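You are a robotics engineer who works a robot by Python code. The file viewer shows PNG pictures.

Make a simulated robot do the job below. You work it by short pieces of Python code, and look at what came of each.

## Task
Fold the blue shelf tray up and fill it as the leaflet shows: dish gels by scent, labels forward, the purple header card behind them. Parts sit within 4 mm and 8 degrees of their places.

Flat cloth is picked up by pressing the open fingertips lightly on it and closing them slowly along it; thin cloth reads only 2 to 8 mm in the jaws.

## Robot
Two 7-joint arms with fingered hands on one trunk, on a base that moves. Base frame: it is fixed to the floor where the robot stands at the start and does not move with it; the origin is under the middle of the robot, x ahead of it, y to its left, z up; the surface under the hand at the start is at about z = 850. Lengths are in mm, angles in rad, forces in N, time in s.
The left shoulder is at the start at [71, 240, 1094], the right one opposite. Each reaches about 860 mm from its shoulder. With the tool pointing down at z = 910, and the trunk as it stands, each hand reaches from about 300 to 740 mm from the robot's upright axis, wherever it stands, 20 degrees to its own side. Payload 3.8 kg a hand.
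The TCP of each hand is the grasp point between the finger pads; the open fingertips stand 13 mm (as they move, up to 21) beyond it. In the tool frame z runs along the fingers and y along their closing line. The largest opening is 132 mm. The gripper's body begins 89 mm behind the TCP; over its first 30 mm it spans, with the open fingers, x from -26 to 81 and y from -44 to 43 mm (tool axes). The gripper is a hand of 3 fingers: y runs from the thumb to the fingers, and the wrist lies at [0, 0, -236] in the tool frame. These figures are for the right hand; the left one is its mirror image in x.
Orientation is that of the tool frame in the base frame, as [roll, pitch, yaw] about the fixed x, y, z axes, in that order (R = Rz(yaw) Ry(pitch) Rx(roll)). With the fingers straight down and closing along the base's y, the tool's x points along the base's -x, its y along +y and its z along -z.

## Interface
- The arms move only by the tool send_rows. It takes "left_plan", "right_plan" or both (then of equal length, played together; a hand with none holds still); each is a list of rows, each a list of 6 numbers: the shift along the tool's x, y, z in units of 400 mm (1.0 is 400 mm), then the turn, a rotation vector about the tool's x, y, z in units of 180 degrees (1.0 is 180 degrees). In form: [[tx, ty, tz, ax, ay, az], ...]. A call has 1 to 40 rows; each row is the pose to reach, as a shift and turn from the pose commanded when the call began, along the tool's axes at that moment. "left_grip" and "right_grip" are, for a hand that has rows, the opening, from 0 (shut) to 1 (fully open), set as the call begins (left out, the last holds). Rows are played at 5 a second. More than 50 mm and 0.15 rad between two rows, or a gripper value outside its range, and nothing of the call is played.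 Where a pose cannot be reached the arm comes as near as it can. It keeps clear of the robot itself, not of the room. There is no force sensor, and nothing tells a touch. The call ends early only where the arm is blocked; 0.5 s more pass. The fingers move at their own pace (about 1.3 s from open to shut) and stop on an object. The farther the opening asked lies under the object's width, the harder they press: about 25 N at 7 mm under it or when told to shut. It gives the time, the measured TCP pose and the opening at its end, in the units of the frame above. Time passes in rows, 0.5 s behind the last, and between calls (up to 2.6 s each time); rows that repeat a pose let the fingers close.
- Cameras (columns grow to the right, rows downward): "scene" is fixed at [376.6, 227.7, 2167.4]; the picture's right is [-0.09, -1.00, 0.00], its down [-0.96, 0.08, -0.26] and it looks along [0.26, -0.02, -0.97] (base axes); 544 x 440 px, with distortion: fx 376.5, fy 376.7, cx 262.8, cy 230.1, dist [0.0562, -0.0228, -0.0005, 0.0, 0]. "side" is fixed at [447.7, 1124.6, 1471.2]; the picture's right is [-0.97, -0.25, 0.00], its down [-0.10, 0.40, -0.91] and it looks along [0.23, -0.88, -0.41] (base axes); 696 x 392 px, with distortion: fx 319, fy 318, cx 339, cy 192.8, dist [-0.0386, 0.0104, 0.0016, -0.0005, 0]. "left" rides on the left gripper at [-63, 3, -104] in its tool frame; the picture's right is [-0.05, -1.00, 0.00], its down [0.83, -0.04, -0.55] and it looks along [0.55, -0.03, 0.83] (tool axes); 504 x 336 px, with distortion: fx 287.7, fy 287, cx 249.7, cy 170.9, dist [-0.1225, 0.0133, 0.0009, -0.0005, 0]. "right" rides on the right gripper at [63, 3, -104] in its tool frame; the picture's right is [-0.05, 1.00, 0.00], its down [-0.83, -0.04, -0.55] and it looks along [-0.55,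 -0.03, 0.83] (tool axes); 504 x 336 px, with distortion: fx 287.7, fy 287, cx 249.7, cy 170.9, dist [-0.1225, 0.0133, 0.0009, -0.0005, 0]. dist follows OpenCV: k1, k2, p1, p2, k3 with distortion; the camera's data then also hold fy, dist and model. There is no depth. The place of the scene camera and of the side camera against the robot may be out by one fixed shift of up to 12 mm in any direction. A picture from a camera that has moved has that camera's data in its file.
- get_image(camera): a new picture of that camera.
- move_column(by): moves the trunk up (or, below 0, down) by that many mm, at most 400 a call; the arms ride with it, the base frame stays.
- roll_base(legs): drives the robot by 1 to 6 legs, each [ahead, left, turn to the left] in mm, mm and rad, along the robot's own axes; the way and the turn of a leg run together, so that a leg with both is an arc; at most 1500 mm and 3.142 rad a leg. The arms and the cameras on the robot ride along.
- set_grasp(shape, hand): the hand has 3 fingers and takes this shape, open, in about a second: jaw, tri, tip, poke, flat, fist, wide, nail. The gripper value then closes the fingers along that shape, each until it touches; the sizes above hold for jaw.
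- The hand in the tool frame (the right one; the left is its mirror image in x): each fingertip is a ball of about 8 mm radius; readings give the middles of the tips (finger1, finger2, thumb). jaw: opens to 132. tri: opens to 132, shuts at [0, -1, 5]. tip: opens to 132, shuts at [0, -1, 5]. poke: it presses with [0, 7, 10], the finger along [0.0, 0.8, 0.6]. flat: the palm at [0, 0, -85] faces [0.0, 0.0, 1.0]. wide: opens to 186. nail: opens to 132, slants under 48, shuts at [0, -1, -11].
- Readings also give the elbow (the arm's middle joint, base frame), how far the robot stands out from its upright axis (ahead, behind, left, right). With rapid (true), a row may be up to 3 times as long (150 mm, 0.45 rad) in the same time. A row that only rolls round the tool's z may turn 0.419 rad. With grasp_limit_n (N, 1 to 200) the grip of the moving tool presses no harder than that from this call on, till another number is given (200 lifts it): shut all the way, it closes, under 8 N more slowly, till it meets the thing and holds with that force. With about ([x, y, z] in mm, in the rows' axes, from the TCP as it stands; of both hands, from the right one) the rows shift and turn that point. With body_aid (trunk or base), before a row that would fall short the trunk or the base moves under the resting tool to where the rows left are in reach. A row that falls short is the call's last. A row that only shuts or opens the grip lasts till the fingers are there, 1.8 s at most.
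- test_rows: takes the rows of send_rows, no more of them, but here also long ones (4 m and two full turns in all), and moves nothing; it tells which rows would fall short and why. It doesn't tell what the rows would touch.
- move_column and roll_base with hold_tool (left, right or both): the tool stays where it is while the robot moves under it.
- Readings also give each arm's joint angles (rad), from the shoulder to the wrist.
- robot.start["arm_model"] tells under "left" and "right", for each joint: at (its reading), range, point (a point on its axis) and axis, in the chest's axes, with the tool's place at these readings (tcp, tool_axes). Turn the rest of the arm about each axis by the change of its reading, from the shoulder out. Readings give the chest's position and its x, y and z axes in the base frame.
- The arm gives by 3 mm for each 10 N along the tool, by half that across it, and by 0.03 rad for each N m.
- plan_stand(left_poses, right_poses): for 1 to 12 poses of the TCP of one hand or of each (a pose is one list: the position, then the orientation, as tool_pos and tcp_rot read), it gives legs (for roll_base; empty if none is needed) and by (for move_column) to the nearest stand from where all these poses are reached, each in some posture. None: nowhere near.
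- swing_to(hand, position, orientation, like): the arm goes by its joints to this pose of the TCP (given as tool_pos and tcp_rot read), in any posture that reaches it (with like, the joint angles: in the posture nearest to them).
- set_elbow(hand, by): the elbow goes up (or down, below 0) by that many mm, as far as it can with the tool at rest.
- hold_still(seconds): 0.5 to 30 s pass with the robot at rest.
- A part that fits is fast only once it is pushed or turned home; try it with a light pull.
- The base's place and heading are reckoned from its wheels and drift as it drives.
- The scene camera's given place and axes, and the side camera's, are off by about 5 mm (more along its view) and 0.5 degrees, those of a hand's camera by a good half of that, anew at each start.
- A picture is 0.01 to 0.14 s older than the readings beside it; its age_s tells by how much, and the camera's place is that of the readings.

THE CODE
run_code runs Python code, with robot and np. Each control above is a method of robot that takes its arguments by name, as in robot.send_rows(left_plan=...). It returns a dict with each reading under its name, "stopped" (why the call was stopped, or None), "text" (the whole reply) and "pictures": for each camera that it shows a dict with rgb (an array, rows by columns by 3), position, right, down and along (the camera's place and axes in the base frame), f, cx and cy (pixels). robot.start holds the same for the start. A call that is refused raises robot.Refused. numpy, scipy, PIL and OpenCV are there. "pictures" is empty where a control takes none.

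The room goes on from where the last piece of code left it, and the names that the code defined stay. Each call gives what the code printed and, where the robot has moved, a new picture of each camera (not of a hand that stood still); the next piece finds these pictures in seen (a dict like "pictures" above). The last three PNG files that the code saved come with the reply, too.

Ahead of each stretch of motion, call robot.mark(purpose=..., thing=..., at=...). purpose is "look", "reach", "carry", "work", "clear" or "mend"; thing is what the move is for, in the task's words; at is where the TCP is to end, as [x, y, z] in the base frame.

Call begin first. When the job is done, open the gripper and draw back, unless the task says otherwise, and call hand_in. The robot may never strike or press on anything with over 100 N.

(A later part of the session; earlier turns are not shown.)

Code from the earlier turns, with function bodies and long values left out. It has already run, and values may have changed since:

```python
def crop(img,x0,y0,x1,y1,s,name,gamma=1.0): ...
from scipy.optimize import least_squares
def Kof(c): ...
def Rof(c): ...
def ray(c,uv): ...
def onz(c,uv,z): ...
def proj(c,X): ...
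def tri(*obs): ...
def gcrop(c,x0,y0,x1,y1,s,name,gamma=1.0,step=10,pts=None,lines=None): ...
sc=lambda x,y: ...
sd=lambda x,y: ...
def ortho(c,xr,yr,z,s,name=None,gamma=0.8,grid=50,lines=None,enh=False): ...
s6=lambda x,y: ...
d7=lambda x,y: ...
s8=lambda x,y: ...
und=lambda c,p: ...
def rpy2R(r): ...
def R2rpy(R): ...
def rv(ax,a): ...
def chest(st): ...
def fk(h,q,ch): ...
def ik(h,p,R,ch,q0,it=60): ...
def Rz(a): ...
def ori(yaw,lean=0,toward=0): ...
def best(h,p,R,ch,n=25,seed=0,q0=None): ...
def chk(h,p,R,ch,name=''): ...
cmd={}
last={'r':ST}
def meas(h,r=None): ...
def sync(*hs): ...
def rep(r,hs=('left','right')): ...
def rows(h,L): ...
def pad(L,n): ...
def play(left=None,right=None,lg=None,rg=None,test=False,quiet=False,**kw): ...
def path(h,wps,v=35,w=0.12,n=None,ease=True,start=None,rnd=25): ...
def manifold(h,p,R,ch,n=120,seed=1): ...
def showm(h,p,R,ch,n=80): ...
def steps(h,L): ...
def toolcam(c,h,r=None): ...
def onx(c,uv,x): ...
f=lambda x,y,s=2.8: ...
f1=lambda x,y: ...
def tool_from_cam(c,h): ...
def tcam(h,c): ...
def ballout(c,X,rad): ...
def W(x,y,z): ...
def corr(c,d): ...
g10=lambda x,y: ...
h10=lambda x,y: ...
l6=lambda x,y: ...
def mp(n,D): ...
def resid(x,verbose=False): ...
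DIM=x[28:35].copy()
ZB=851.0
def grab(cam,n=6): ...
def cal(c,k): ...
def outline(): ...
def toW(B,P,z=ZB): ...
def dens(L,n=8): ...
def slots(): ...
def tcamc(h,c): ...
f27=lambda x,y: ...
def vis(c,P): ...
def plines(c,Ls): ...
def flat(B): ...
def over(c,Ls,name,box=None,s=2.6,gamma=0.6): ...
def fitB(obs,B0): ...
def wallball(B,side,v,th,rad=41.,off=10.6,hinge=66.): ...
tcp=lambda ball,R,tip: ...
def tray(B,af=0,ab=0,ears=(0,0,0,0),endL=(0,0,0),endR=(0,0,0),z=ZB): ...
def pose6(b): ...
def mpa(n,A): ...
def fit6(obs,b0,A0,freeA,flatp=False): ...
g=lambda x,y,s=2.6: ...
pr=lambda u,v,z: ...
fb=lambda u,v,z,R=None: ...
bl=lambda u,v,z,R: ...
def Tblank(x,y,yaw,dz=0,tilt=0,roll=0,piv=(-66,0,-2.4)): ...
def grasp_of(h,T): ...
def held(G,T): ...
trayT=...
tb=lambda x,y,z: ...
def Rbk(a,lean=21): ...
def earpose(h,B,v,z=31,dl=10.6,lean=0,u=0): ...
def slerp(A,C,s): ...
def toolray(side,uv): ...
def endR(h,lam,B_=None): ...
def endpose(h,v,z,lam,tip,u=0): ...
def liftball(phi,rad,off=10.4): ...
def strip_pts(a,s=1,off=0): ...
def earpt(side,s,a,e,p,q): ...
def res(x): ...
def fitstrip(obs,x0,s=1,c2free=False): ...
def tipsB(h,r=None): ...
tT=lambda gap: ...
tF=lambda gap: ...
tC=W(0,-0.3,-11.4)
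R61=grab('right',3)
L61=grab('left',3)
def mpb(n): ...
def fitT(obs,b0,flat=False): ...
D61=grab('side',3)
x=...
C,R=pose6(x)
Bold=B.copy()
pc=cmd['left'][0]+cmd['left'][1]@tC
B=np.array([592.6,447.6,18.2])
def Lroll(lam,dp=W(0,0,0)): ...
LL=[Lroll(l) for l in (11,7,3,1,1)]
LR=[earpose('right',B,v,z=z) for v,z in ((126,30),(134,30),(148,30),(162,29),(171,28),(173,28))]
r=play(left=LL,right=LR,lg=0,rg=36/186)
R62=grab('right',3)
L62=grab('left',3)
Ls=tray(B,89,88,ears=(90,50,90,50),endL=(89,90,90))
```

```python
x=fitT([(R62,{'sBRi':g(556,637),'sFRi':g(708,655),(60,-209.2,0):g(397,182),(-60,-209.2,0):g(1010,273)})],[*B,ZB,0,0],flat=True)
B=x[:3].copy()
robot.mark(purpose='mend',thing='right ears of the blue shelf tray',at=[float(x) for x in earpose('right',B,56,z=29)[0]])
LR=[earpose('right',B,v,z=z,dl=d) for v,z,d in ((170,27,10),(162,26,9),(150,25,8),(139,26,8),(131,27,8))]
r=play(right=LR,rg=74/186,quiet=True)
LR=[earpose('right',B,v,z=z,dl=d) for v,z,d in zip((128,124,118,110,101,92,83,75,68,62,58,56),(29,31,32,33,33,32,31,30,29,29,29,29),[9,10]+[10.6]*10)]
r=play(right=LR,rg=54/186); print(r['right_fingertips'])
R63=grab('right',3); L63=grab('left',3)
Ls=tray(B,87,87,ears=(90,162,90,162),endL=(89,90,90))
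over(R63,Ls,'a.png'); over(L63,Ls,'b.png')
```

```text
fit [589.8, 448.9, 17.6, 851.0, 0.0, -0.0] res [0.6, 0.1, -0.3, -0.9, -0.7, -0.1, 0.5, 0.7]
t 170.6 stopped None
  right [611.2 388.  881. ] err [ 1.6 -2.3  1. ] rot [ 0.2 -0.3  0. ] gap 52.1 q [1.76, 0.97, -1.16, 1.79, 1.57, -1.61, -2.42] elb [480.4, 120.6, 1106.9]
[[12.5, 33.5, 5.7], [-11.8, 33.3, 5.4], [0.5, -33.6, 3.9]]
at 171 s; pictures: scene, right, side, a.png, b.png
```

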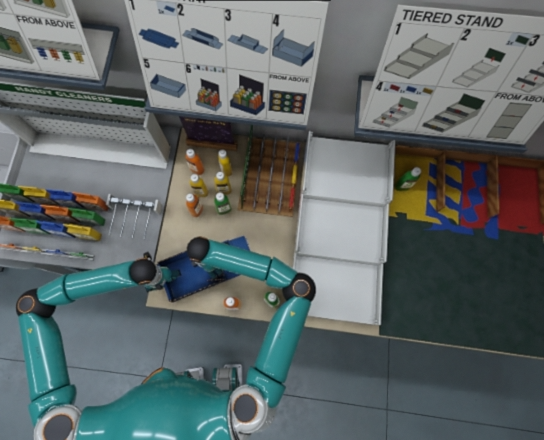

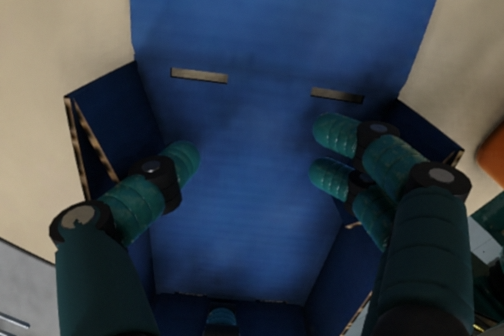

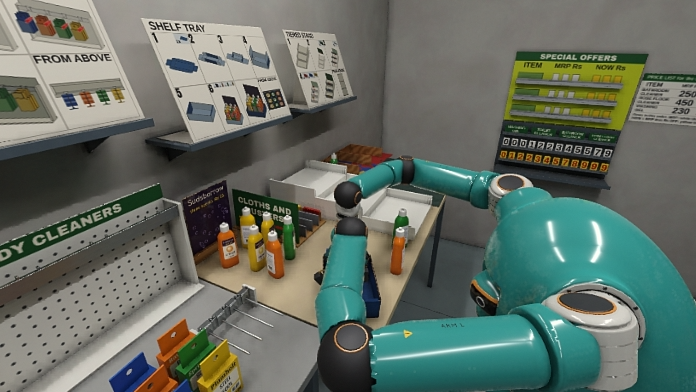

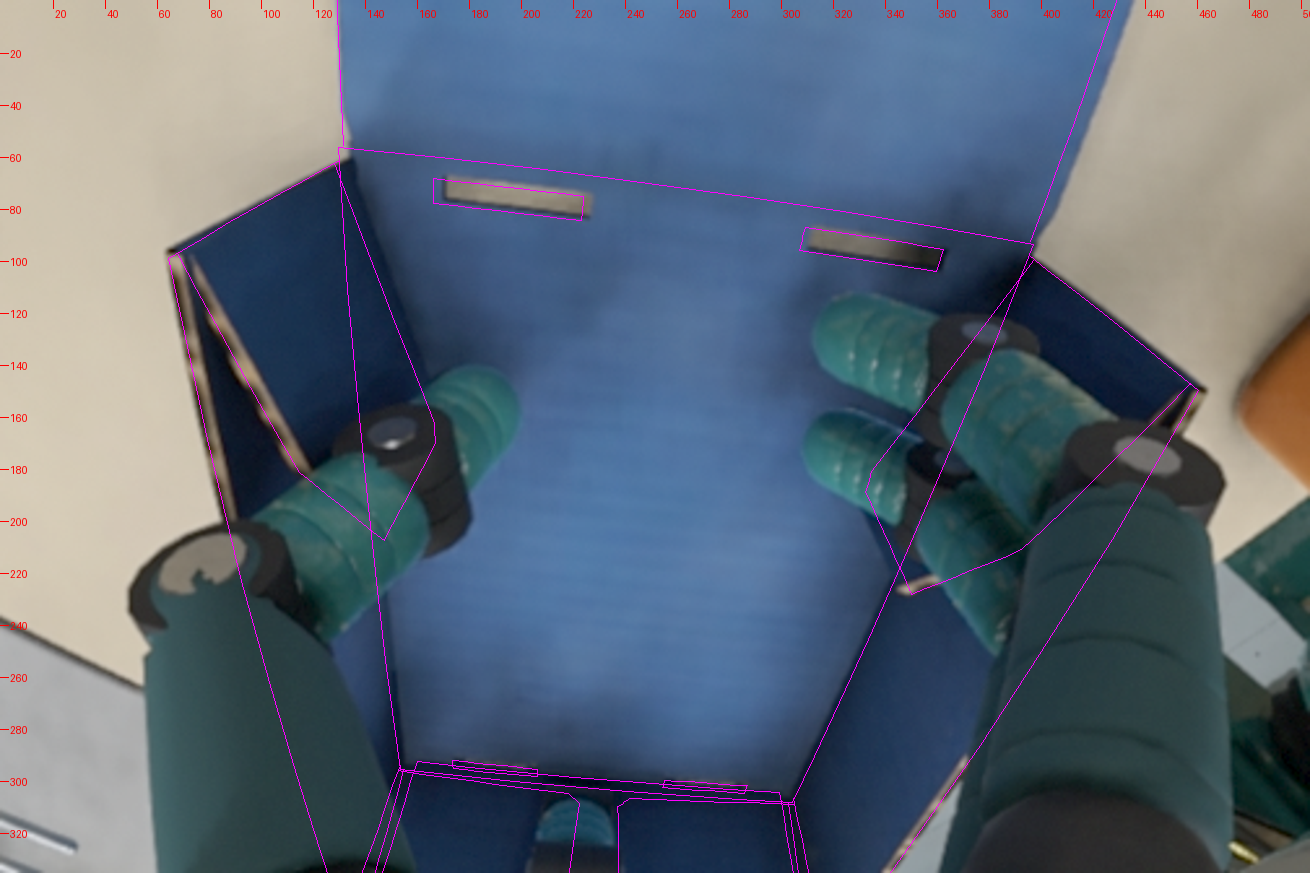

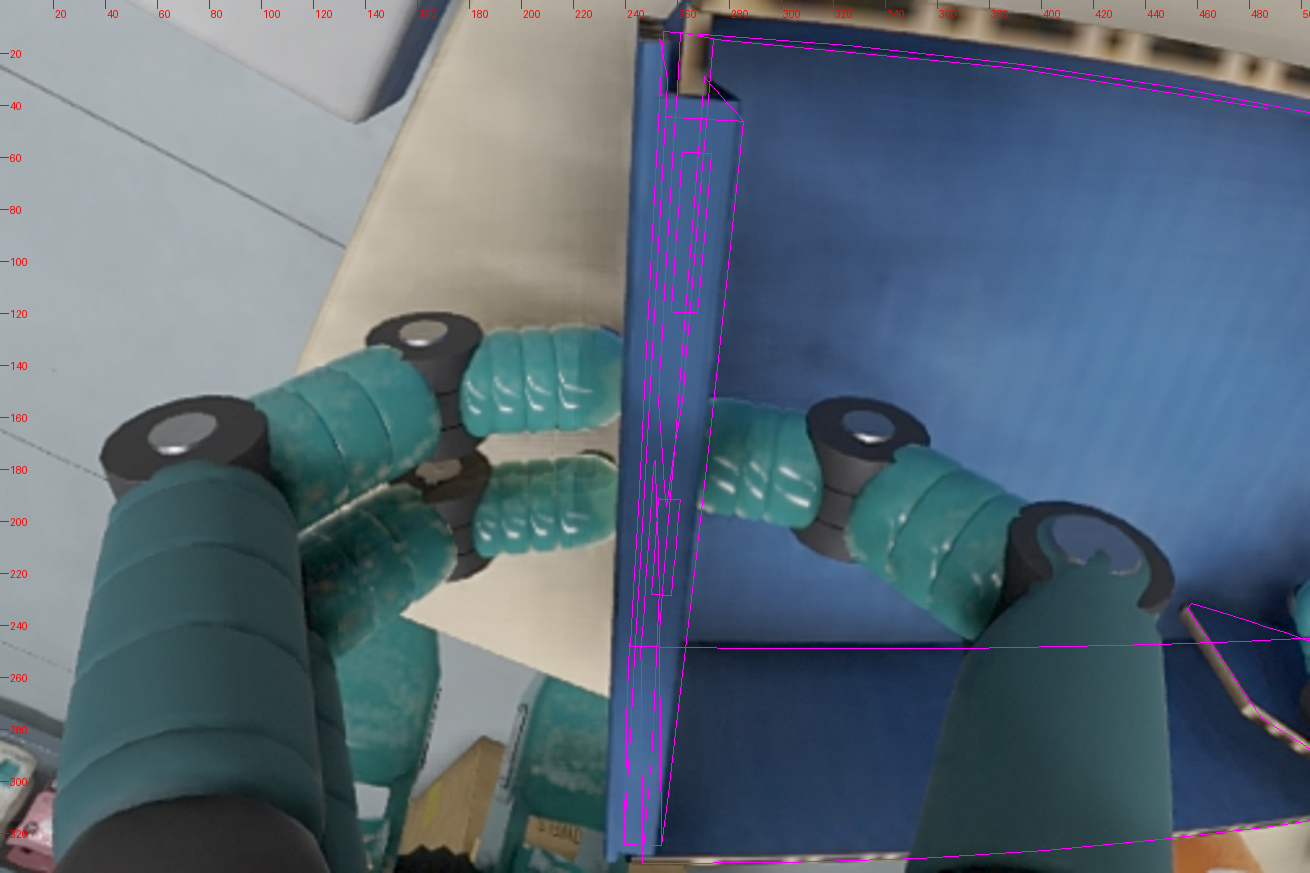

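```python
tO=lambda gap: W(0,-(8.5+gap/2),-11.6)   # right hand: thumb is the outer finger
tI=lambda gap: W(0,8+gap/2,-11.2)
robot.mark(purpose='work',thing='right ears of the blue shelf tray',at=[float(x) for x in cmd['right'][0]])
pre=endpose('right',234,52,32,tO(45)); hk=endpose('right',198,11,32,tO(45))
ch=chest(last['r'])
for nm,q in (('pre',pre),('hook',hk),('up',endpose('right',109,92,28,tO(20))),('end',endpose('right',109,14,0,tO(10)))): chk('right',*q,ch,nm)
L=[earpose('right',B,v,z=29) for v in (60,70,85,102,120)]
L+=path('right',[earpose('right',B,140,z=40),(toW(B,(0,-175,62)),slerp(L[-1][1],pre[1],0.3)),pre],v=30,w=0.14,start=L[-1],rnd=12,ease=False); L+=[pre]
print(len(L),steps('right',L)); play(right=L,test=True)
robot.hold_still(seconds=6)
robot.mark(purpose='reach',thing='right end wall of the blue shelf tray',at=[float(x) for x in hk[0]])
r=play(right=L)
r=robot.set_grasp(shape='nail',hand='right'); last['r']=r
R64=grab('right',3); S64=grab('scene',3)
Ls=tray(B,87,87,ears=(90,95,90,95),endL=(89,90,90))
over(R64,Ls,'a.png'); ortho(S64,(450,760),(200,650),ZB+48,2.6,'c.png',lines=Ls)
```

```text
pre right margin 0.60 [1.75, 1.33, -1.35, 1.39, 2.26, -1.41, -1.51] elbow [ 409.1   34.9 1137.7] wrist [ 688.7  137.4 1110.1]
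hook right margin 0.69 [1.63, 1.29, -1.26, 1.48, 2.18, -1.31, -1.42] elbow [ 413.8   37.1 1110.1] wrist [ 677.7  171.7 1069.2]
up right margin 0.70 [1.89, 1.26, -1.35, 1.67, 2.16, -1.29, -1.11] elbow [ 429.    58.4 1158.4] wrist [ 649.8  260.  1150.2]
end right margin 0.71 [2.01, 1.07, -1.62, 1.79, 1.72, -1.29, -0.76] elbow [ 466.8  112.  1166.9] wrist [ 618.6  357.9 1089.9]
20 (np.float64(24.70130796180535), 0.13779161893152986)
every row is in reach
right fingertips at the last pose, as now bent (base frame): [[631.0, 283.0, 924.0], [653.0, 290.0, 924.0], [660.0, 231.0, 889.0]]
t 181.1 stopped None
  right [652.  256.  910.5] err [ 1.2 -0.8  0.9] rot [-0.1  0.3 -0. ] gap 53.4 q [1.58, 1.29, -1.06, 1.37, 2.13, -1.5, -1.44] elb [409.0, 31.0, 1107.2]
at 182 s; pictures: scene, right, side, a.png, c.png
```

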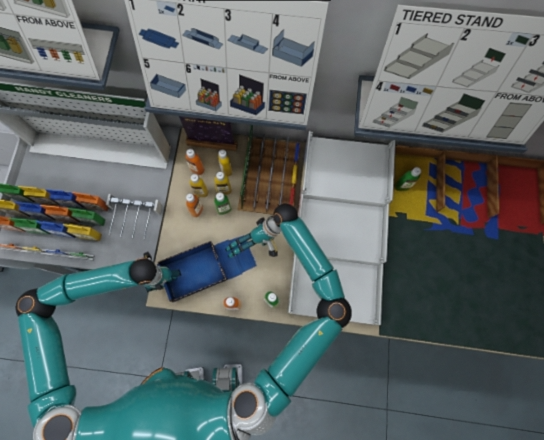

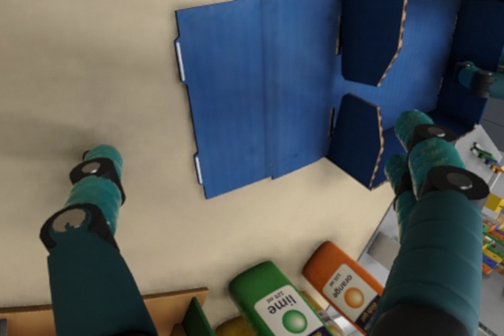

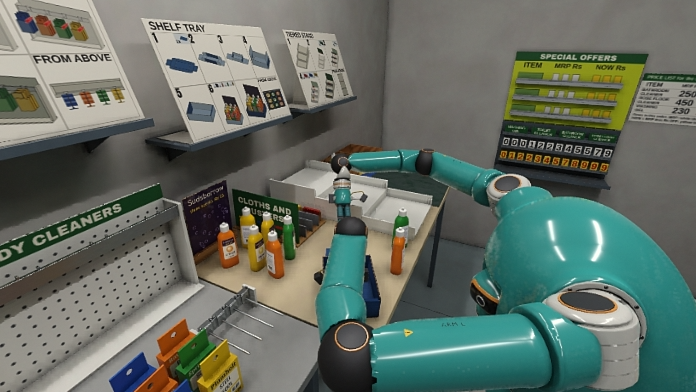

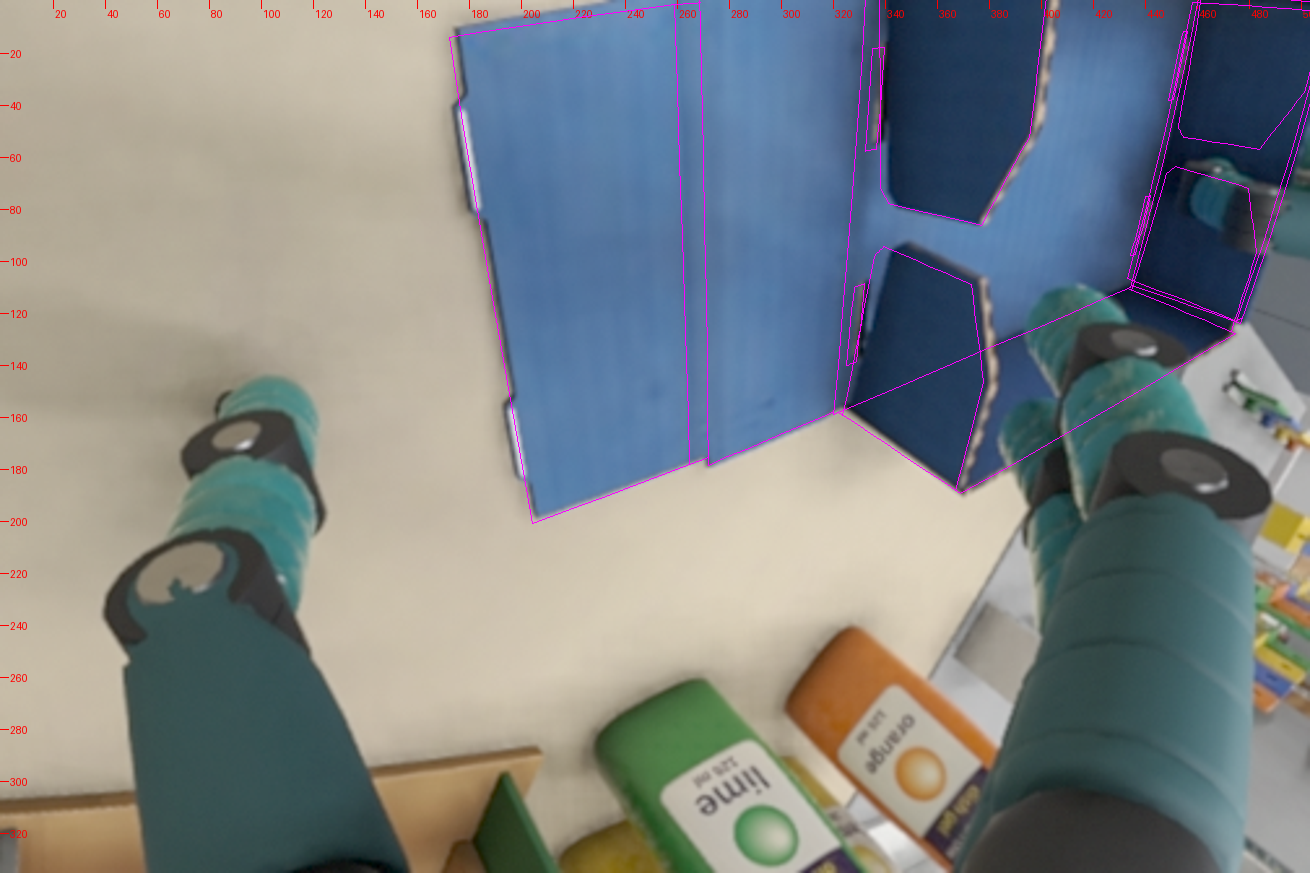

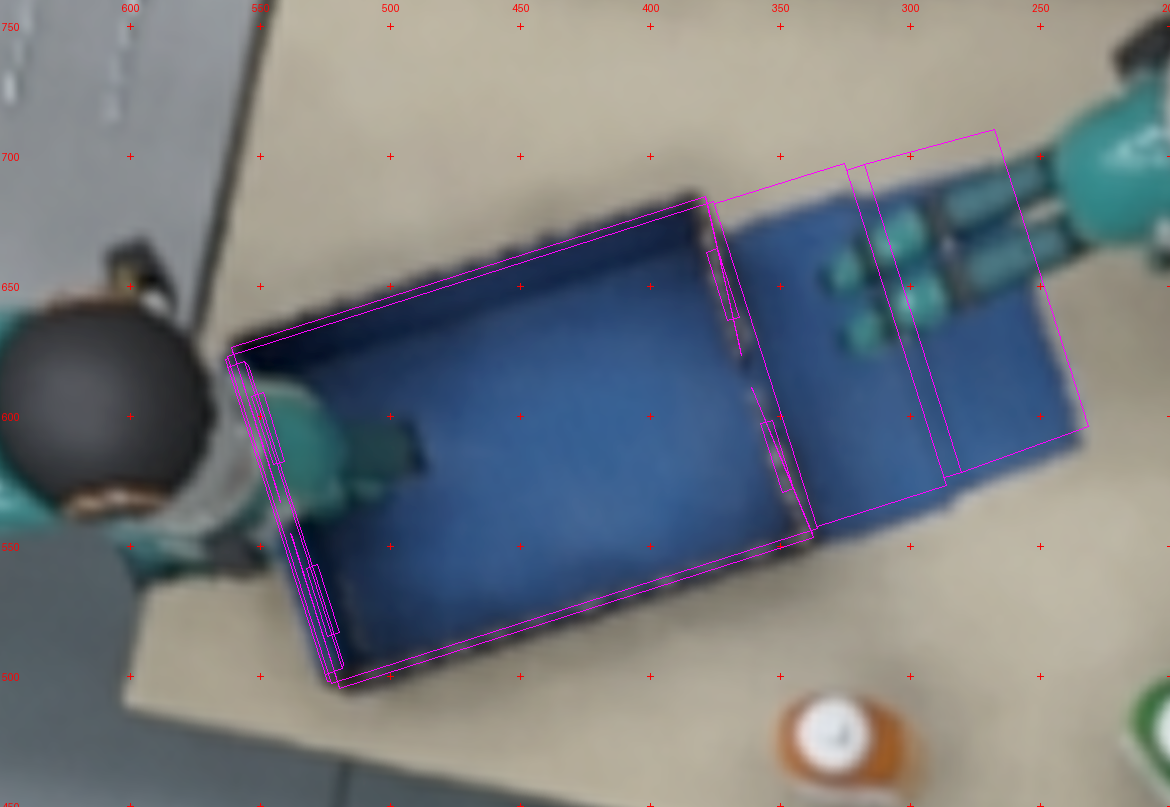

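```python
B=np.array([588.8,449.6,17.4])
piv=toW(B,(0,101.5,-2.6)); axu=Rz(B[2])@W(1,0,0); PL0=cmd['left']
def Ltilt(a):
    Q=rv(axu,np.radians(-a)); return piv+Q@(PL0[0]-piv),Q@PL0[1]
print((piv+rv(axu,np.radians(-8))@(toW(B,(0,-209,0))-piv)))
LL=[Ltilt(a) for a in (1,3,5,7,8.5,8.5)]
LR=[endpose('right',v,z,32,tO(45)) for v,z in ((234,52),(233,48),(232,40),(231,29),(229,19),(228,13),(227,11.5))]
r=play(left=LL,right=LR,lg=0,rg=45/132)
R65=grab('right',3); print(tipsB('right'))
def Ttilt(a):
    Q=rv(axu,np.radians(-a)); return piv+Q@(W(B[0],B[1],ZB)-piv),Q@Rz(B[2])
over(R65,trayT(Ttilt(6),87,87,ears=(90,95,90,100),endL=(89,90,90)),'a.png')
```

```text
[650.3 253.4 894.2]
t 183.9 stopped None
  left [566.5 547.7 866.1] err [-1.  -0.2  0.6] rot [ 0.4  0.1 -0. ] gap 5.6 q [1.72, 0.87, -1.15, 1.94, -1.66, 1.48, 0.17] elb [485.1, 874.1, 1079.4]
  right [647.2 264.3 869.8] err [0.2 0.4 0.7] rot [-0.  -0.  -0.2] gap 45.5 q [1.54, 1.28, -1.11, 1.41, 2.12, -1.41, -1.45] elb [408.4, 31.7, 1095.7]
[[ -11.  -180.1   43. ]
 [  12.4 -181.1   42.9]
 [  -0.1 -222.4    9.8]]
at 184 s; pictures: scene, right, left, side, a.png
```

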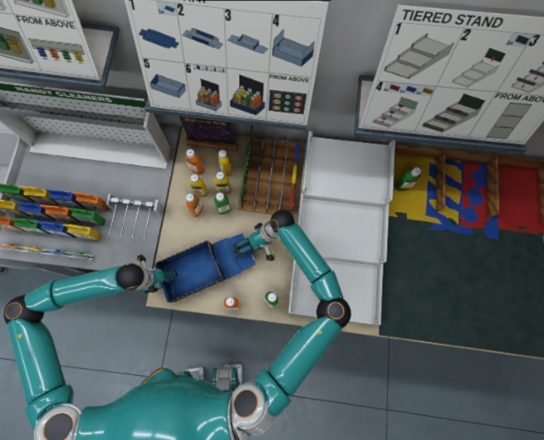

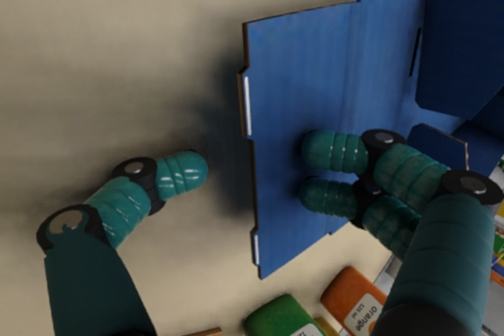

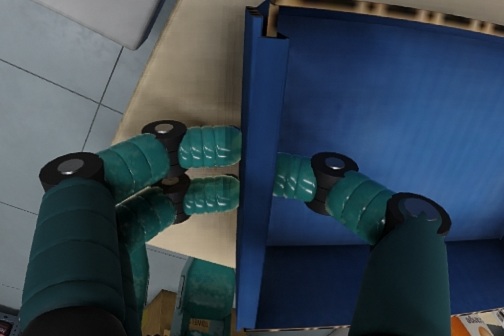

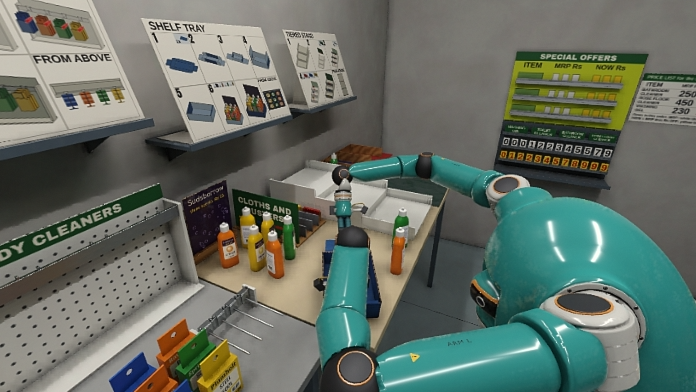

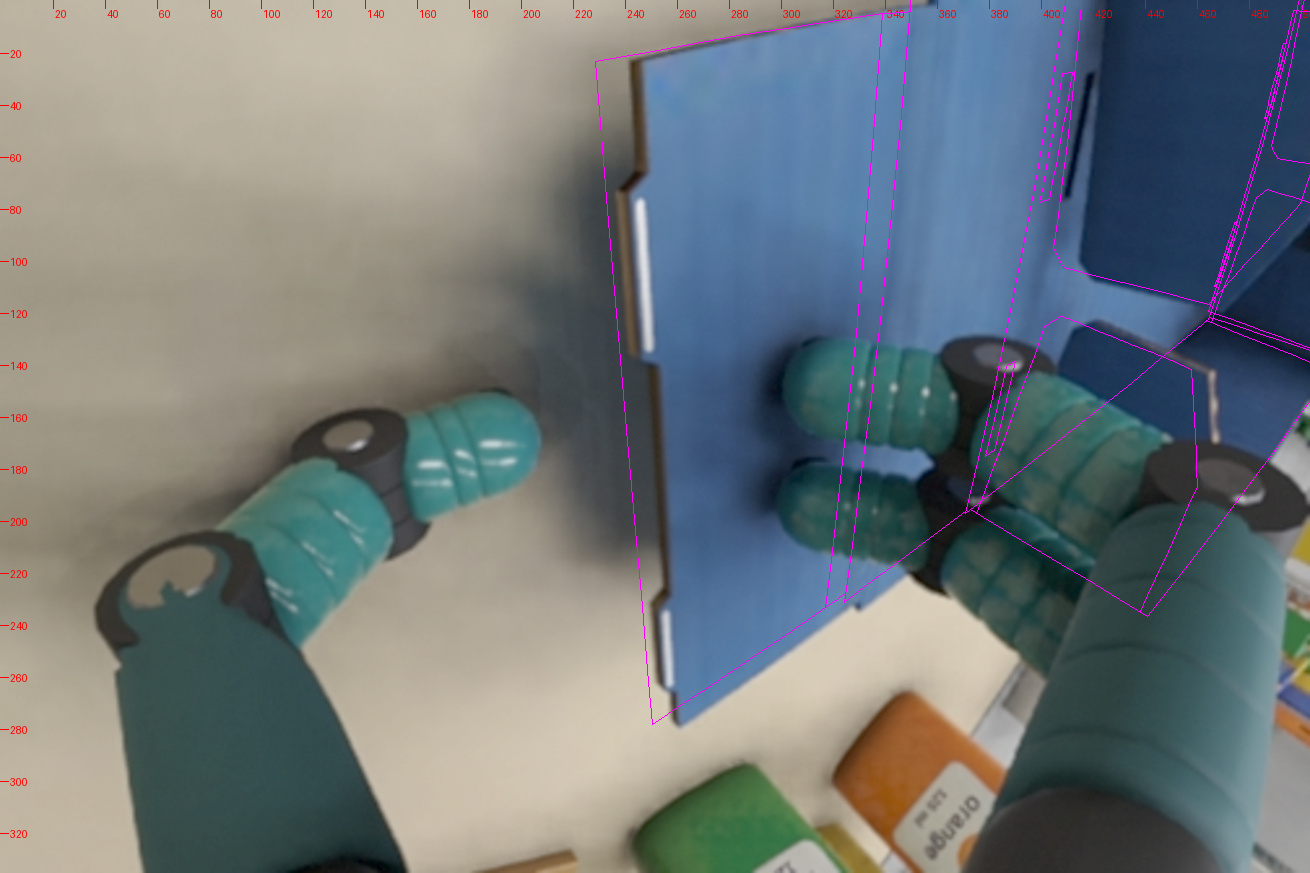

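```python
print(r['right_fingertips'],r['right_finger_gap'])
x=fitT([(R65,{(-60,-209.2,0):g(644,61),(60,-209.2,0):g(681,725),'sFRo':g(1091,73),'sFRi':g(1067,198),(66,-152.5,0):g(861,607)})],[*B,ZB+10,-6,0])
C,R=pose6(x); print('tip',(C+R@W(0,-209.2,0)-W(B[0],B[1],ZB))@Rz(B[2]),'left edge',(C+R@W(0,101,-2.4)-W(B[0],B[1],ZB))@Rz(B[2]))
```

```text
[[11.4, 24.8, -13.0], [-12.0, 24.0, -13.4], [0.3, -28.6, -7.2]] 45.5
fit [586.5, 454.4, 17.7, 864.0, -6.3, 0.1] res [0.0, 0.0, 0.1, -0.1, 0.1, -0.5, -0.2, 0.5, 0.0, 0.1]
tip [   0.2 -202.7   35.9] left edge [ -1.2 105.4  -0.4]
at 184 s; pictures: none, as the robot has not moved
```

```python
LR=[endpose('right',v,12.5,32,tO(45)) for v in (222,212,202,196,195)]
LL=[cmd['left']]*4+[Ltilt(a) for a in (7,5,3.5)]
r=play(left=LL,right=LR,quiet=True); print(tipsB('right'),r['right_fingertips'])
R66=grab('right',3)
over(R66,trayT((Ttilt(4)[0]+Rz(B[2])@W(0,4,0),Ttilt(4)[1]),87,87,ears=(90,95,90,100),endL=(89,90,90)),'a.png')
```

```text
[[ -11.3 -144.6   45. ]
 [  13.2 -145.    44.9]
 [   0.6 -196.9   13.9]] [[12.2, 29.7, -11.2], [-12.3, 29.4, -11.2], [0.0, -31.1, -12.2]]
at 186 s; pictures: scene, right, left, side, a.png
```

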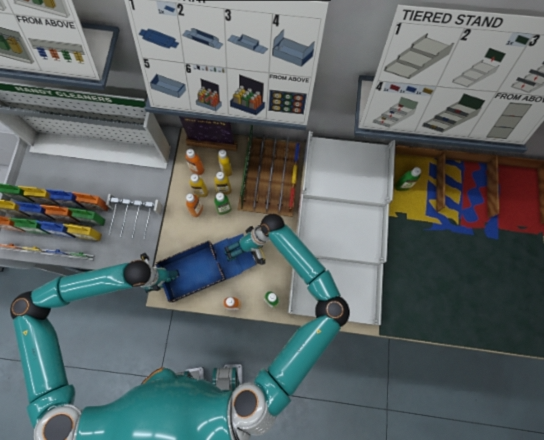

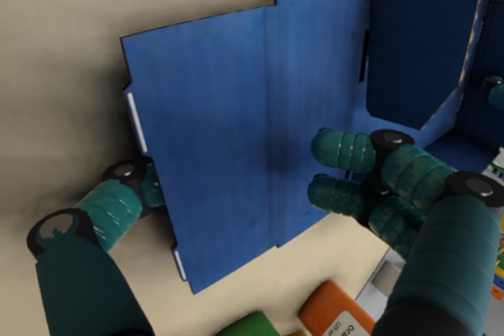

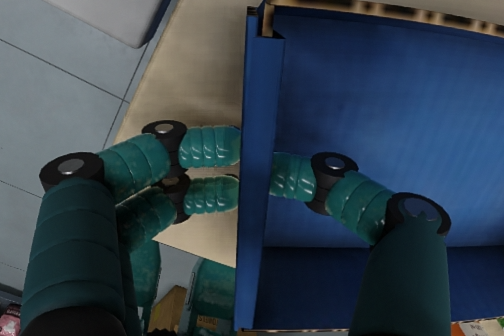

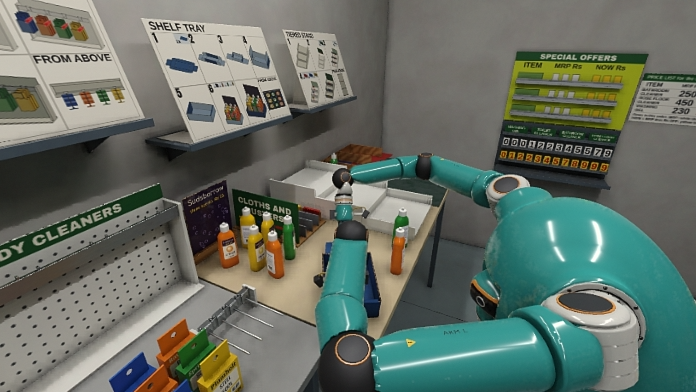

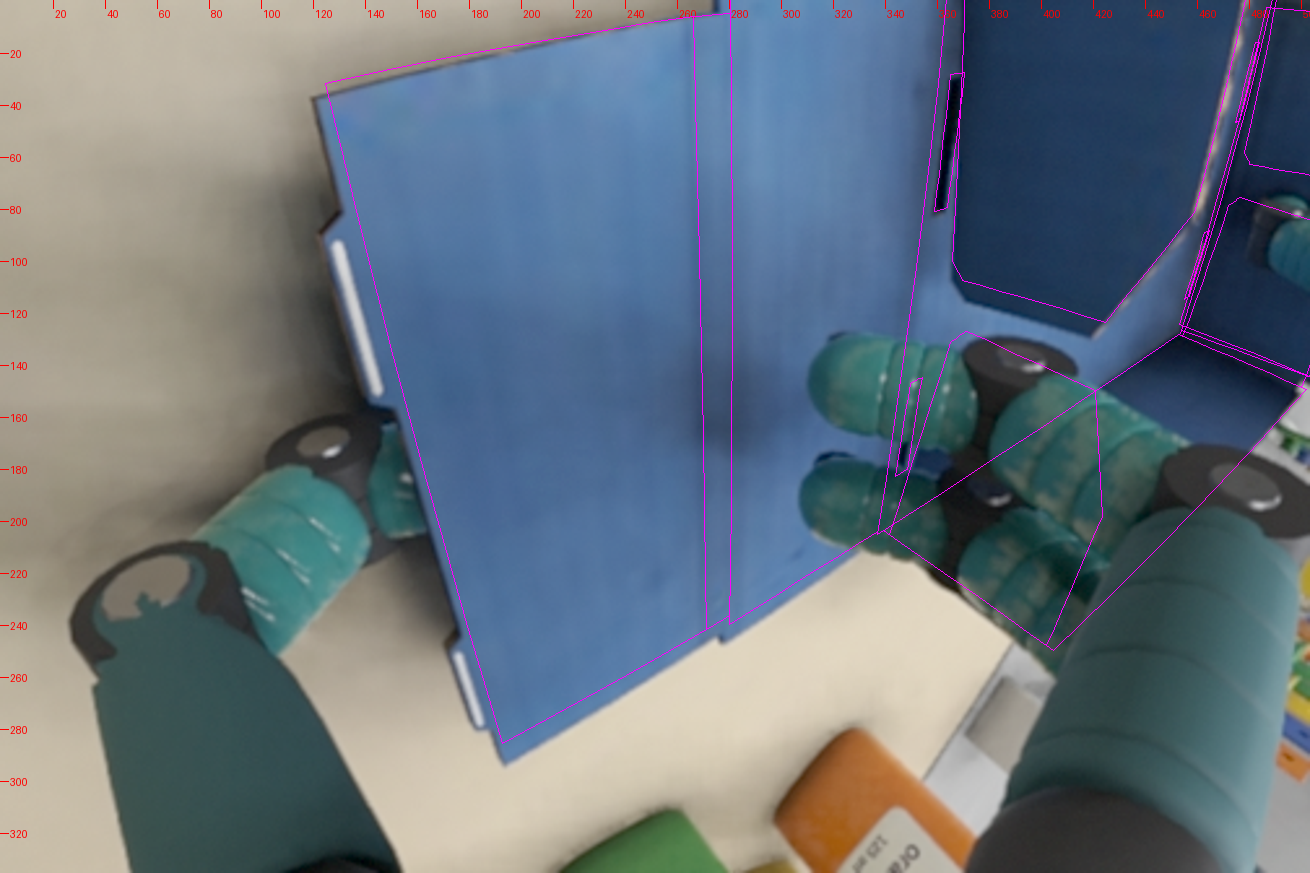

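```python
x=fitT([(R66,{(-60,-209.2,0):g(315,98),(60,-209.2,0):g(506,765),'sFRo':g(956,76),'sFRi':g(941,210),(66,-152.5,0):g(720,643)})],[*B,ZB+10,-4,0])
C,R=pose6(x); le=C+R@W(0,101,-2.4); Bf=np.r_[(le-Rz(x[2])@W(0,101,0))[:2],x[2]]; print(Bf)
B=Bf
Rh=ori(90+B[2],6,B[2]+90)
robot.mark(purpose='reach',thing='floor of the blue shelf tray',at=[float(x) for x in toW(B,(0,30,8))])
p0,R0=cmd['left']
LL=[(p0,R0)]+path('left',[(p0+W(0,0,50),R0),(toW(B,(0,30,82)),Rh)],v=34,w=0.145,rnd=14,ease=False)
LR=[endpose('right',v,13,32,tO(45)) for v in (196,195,194.5)]
print(len(LL),steps('left',LL),(cmd['right'][0]+cmd['right'][1]@tO(45)-W(B[0],B[1],ZB))@Rz(B[2]))
for q,Rq in LL[:6]: print((q-W(B[0],B[1],ZB))@Rz(B[2]),end=' ')
r=play(left=LL,right=LR,lg=30/132,quiet=True)
r=robot.set_grasp(shape='jaw',hand='left')
LL=[(toW(B,(0,30,z)),Rh) for z in (82,80,74,62,46,32,22,14,8,5)]
r=play(left=LL,lg=16/132); print(tipsB('right'))
R67=grab('right',3); L67=grab('left',3)
Ls=tray(B,87,87,ears=(90,93,90,97),endL=(89,90,90),endR=(11,2,2))
over(R67,Ls,'a.png'); over(L67,Ls,'b.png')
```

```text
fit [587.4, 451.0, 17.8, 856.2, -6.0, 0.9] res [0.0, 0.0, -0.6, 0.2, 0.5, -0.6, -0.8, 1.0, 1.0, -0.7]
[587.6 450.3  17.8]
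14 (np.float64(32.153846153846416), 0.1374493200833442) [  -0.6 -196.    12.5]
[10.8 97.6 14.3] [10.8 97.6 46.5] [10.4 95.  65. ] [ 9.4 89.1 66.5] [ 8.5 83.2 68.1] [ 7.5 77.3 69.6] t 194.4 stopped None
  left [579.6 476.7 868.7] err [ 1.2 -2.1 12.7] rot [ 0.1 -0.1 -0. ] gap 17.6 q [1.83, 0.63, -1.22, 1.71, -1.65, 1.52, 1.77] elb [509.5, 790.0, 1089.0]
[[ -13.1 -143.5   46.5]
 [  11.4 -143.8   46.5]
 [  -1.6 -196.9   13.5]]
at 194 s; pictures: scene, right, left, side, a.png, b.png
```

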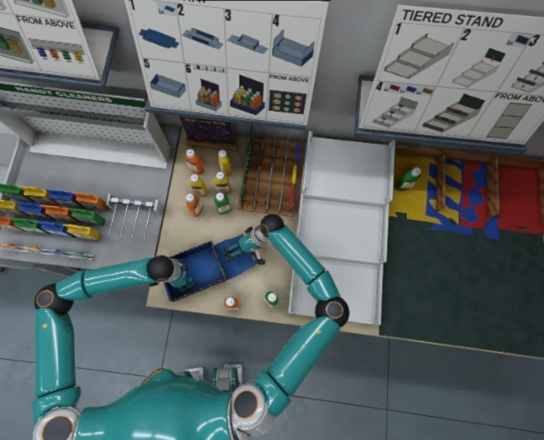

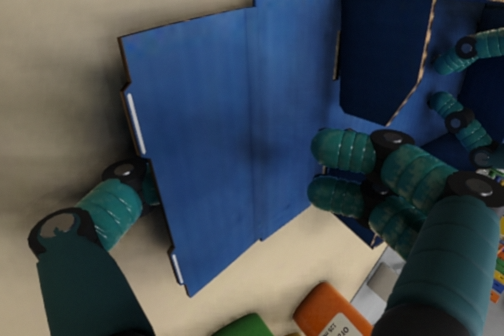

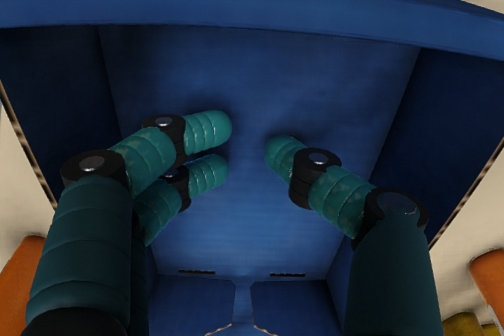

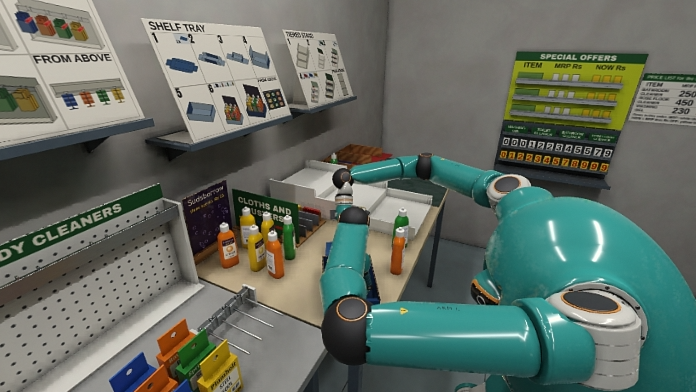

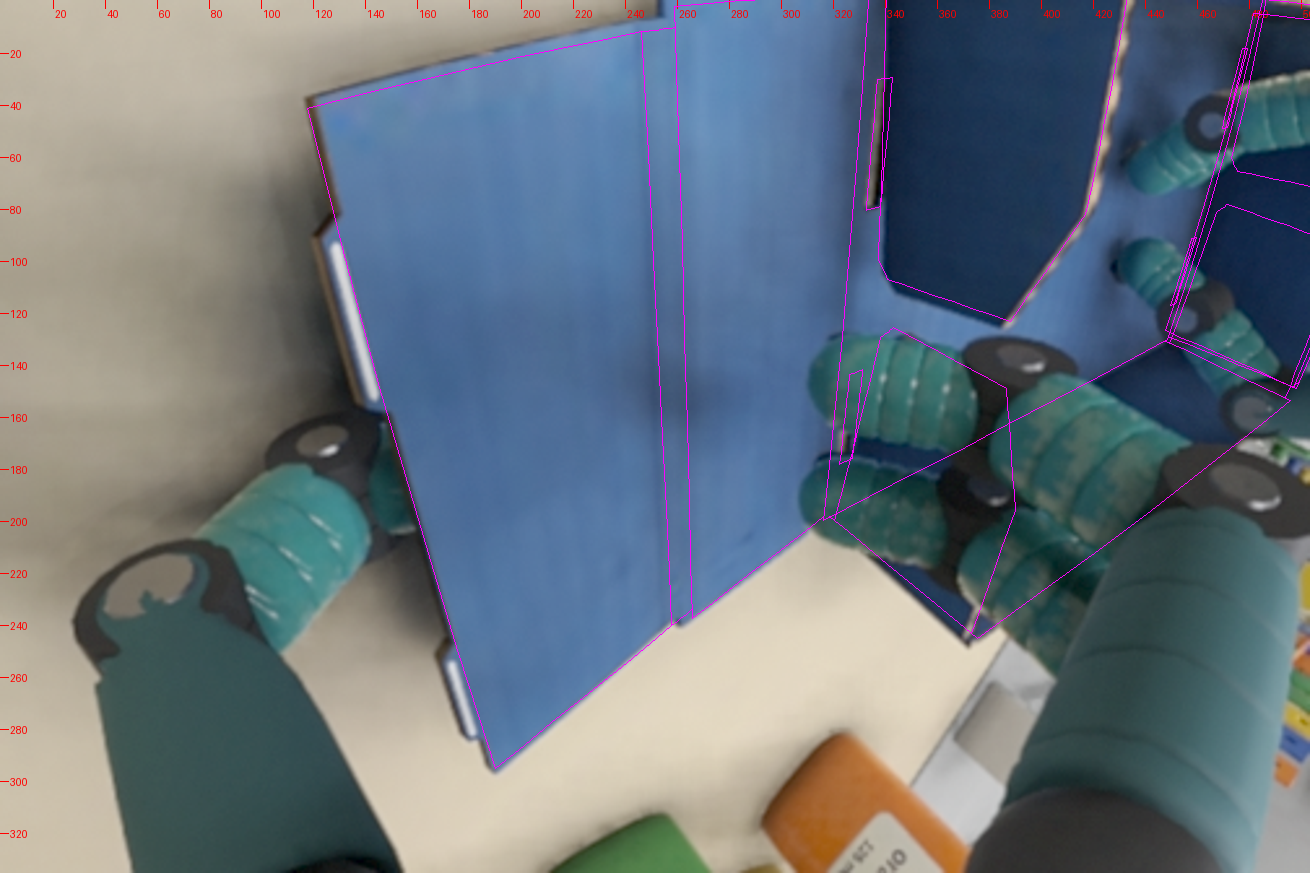

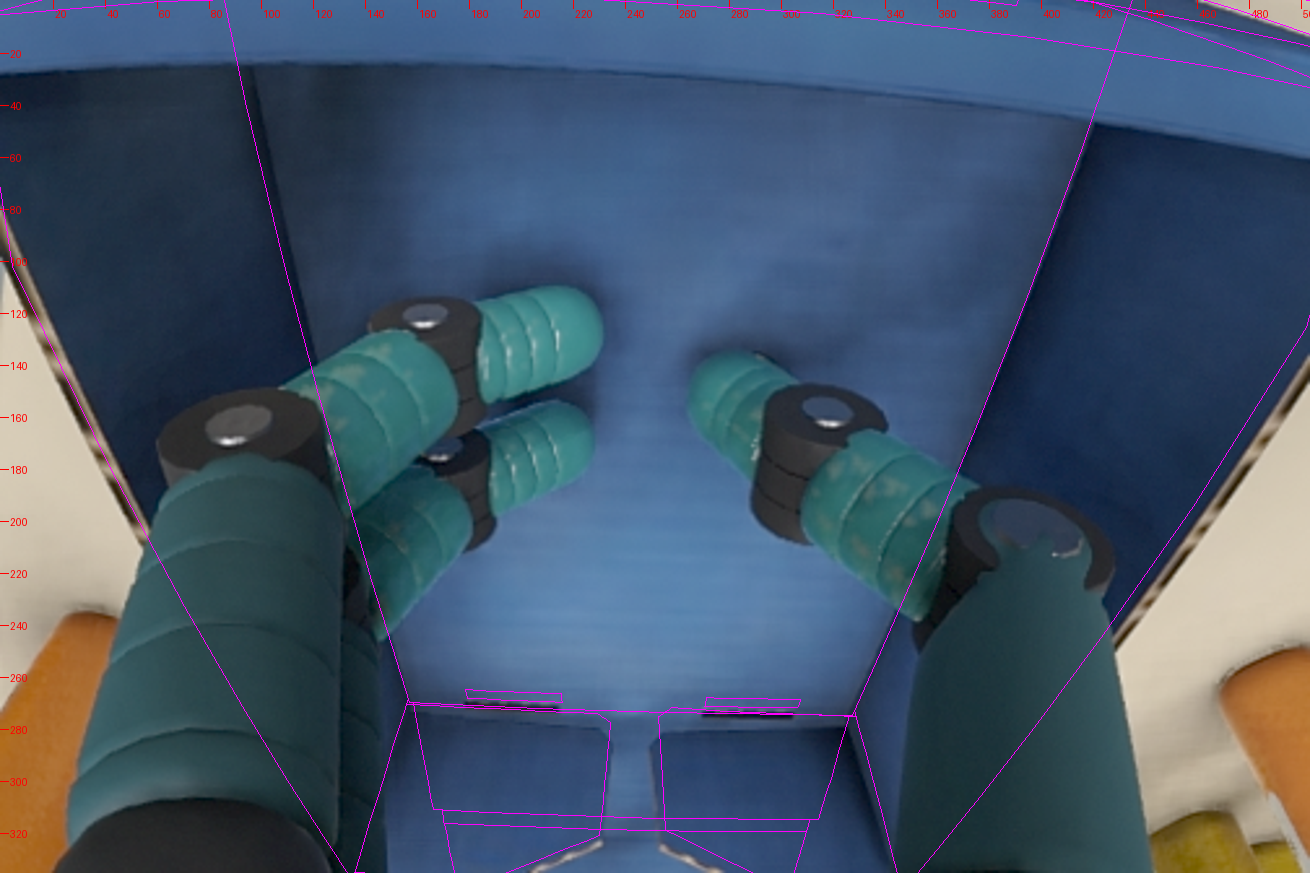

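```python
robot.mark(purpose='work',thing='right end wall of the blue shelf tray',at=[float(x) for x in endpose('right',78,89,28,tO(20))[0]])
L=[endpose('right',*liftball(ph,rad),lam,tO(45)) for ph,rad,lam in ((17,97.5,32),(24,97.5,31),(32,97.5,30),(40,97,29),(47,96,28),(52,95.5,28))]
print(steps('right',L))
r=play(right=L,quiet=True)
R68=grab('right',2)
pts=[liftball(ph,rad) for ph,rad in ((59,95.5),(66,95),(73,94),(80,93),(86,92),(92,91.5))]+[(98,92),(90,92),(84,91),(80,90)]
L=[endpose('right',v,z,28,tO(20)) for v,z in pts]
r=play(right=L,rg=20/132); print(tipsB('right'))
R69=grab('right',3); L69=grab('left',3)
over(R68,tray(B,87,87,ears=(90,93,90,97),endL=(89,90,90),endR=(45,7,7)),'c.png')
Ls=tray(B,87,87,ears=(90,100,90,100),endL=(89,90,90),endR=(92,22,22))
over(R69,Ls,'a.png'); over(L69,Ls,'b.png',gamma=0.45)
```

```text
(np.float64(13.19274971869659), 0.017453292519943344)
t 199.0 stopped None
  right [607.5 393.6 941. ] err [ 2.  -1.2  1.6] rot [ 0.1  0.  -0.1] gap 19.6 q [1.72, 1.16, -1.09, 1.7, 2.02, -1.38, -0.97] elb [443.8, 68.4, 1122.6]
[[-10.1 -49.4 108.7]
 [ 13.9 -49.5 108.3]
 [  1.5 -82.9  89.7]]
at 199 s; pictures: scene, right, side, c.png, a.png, b.png
```

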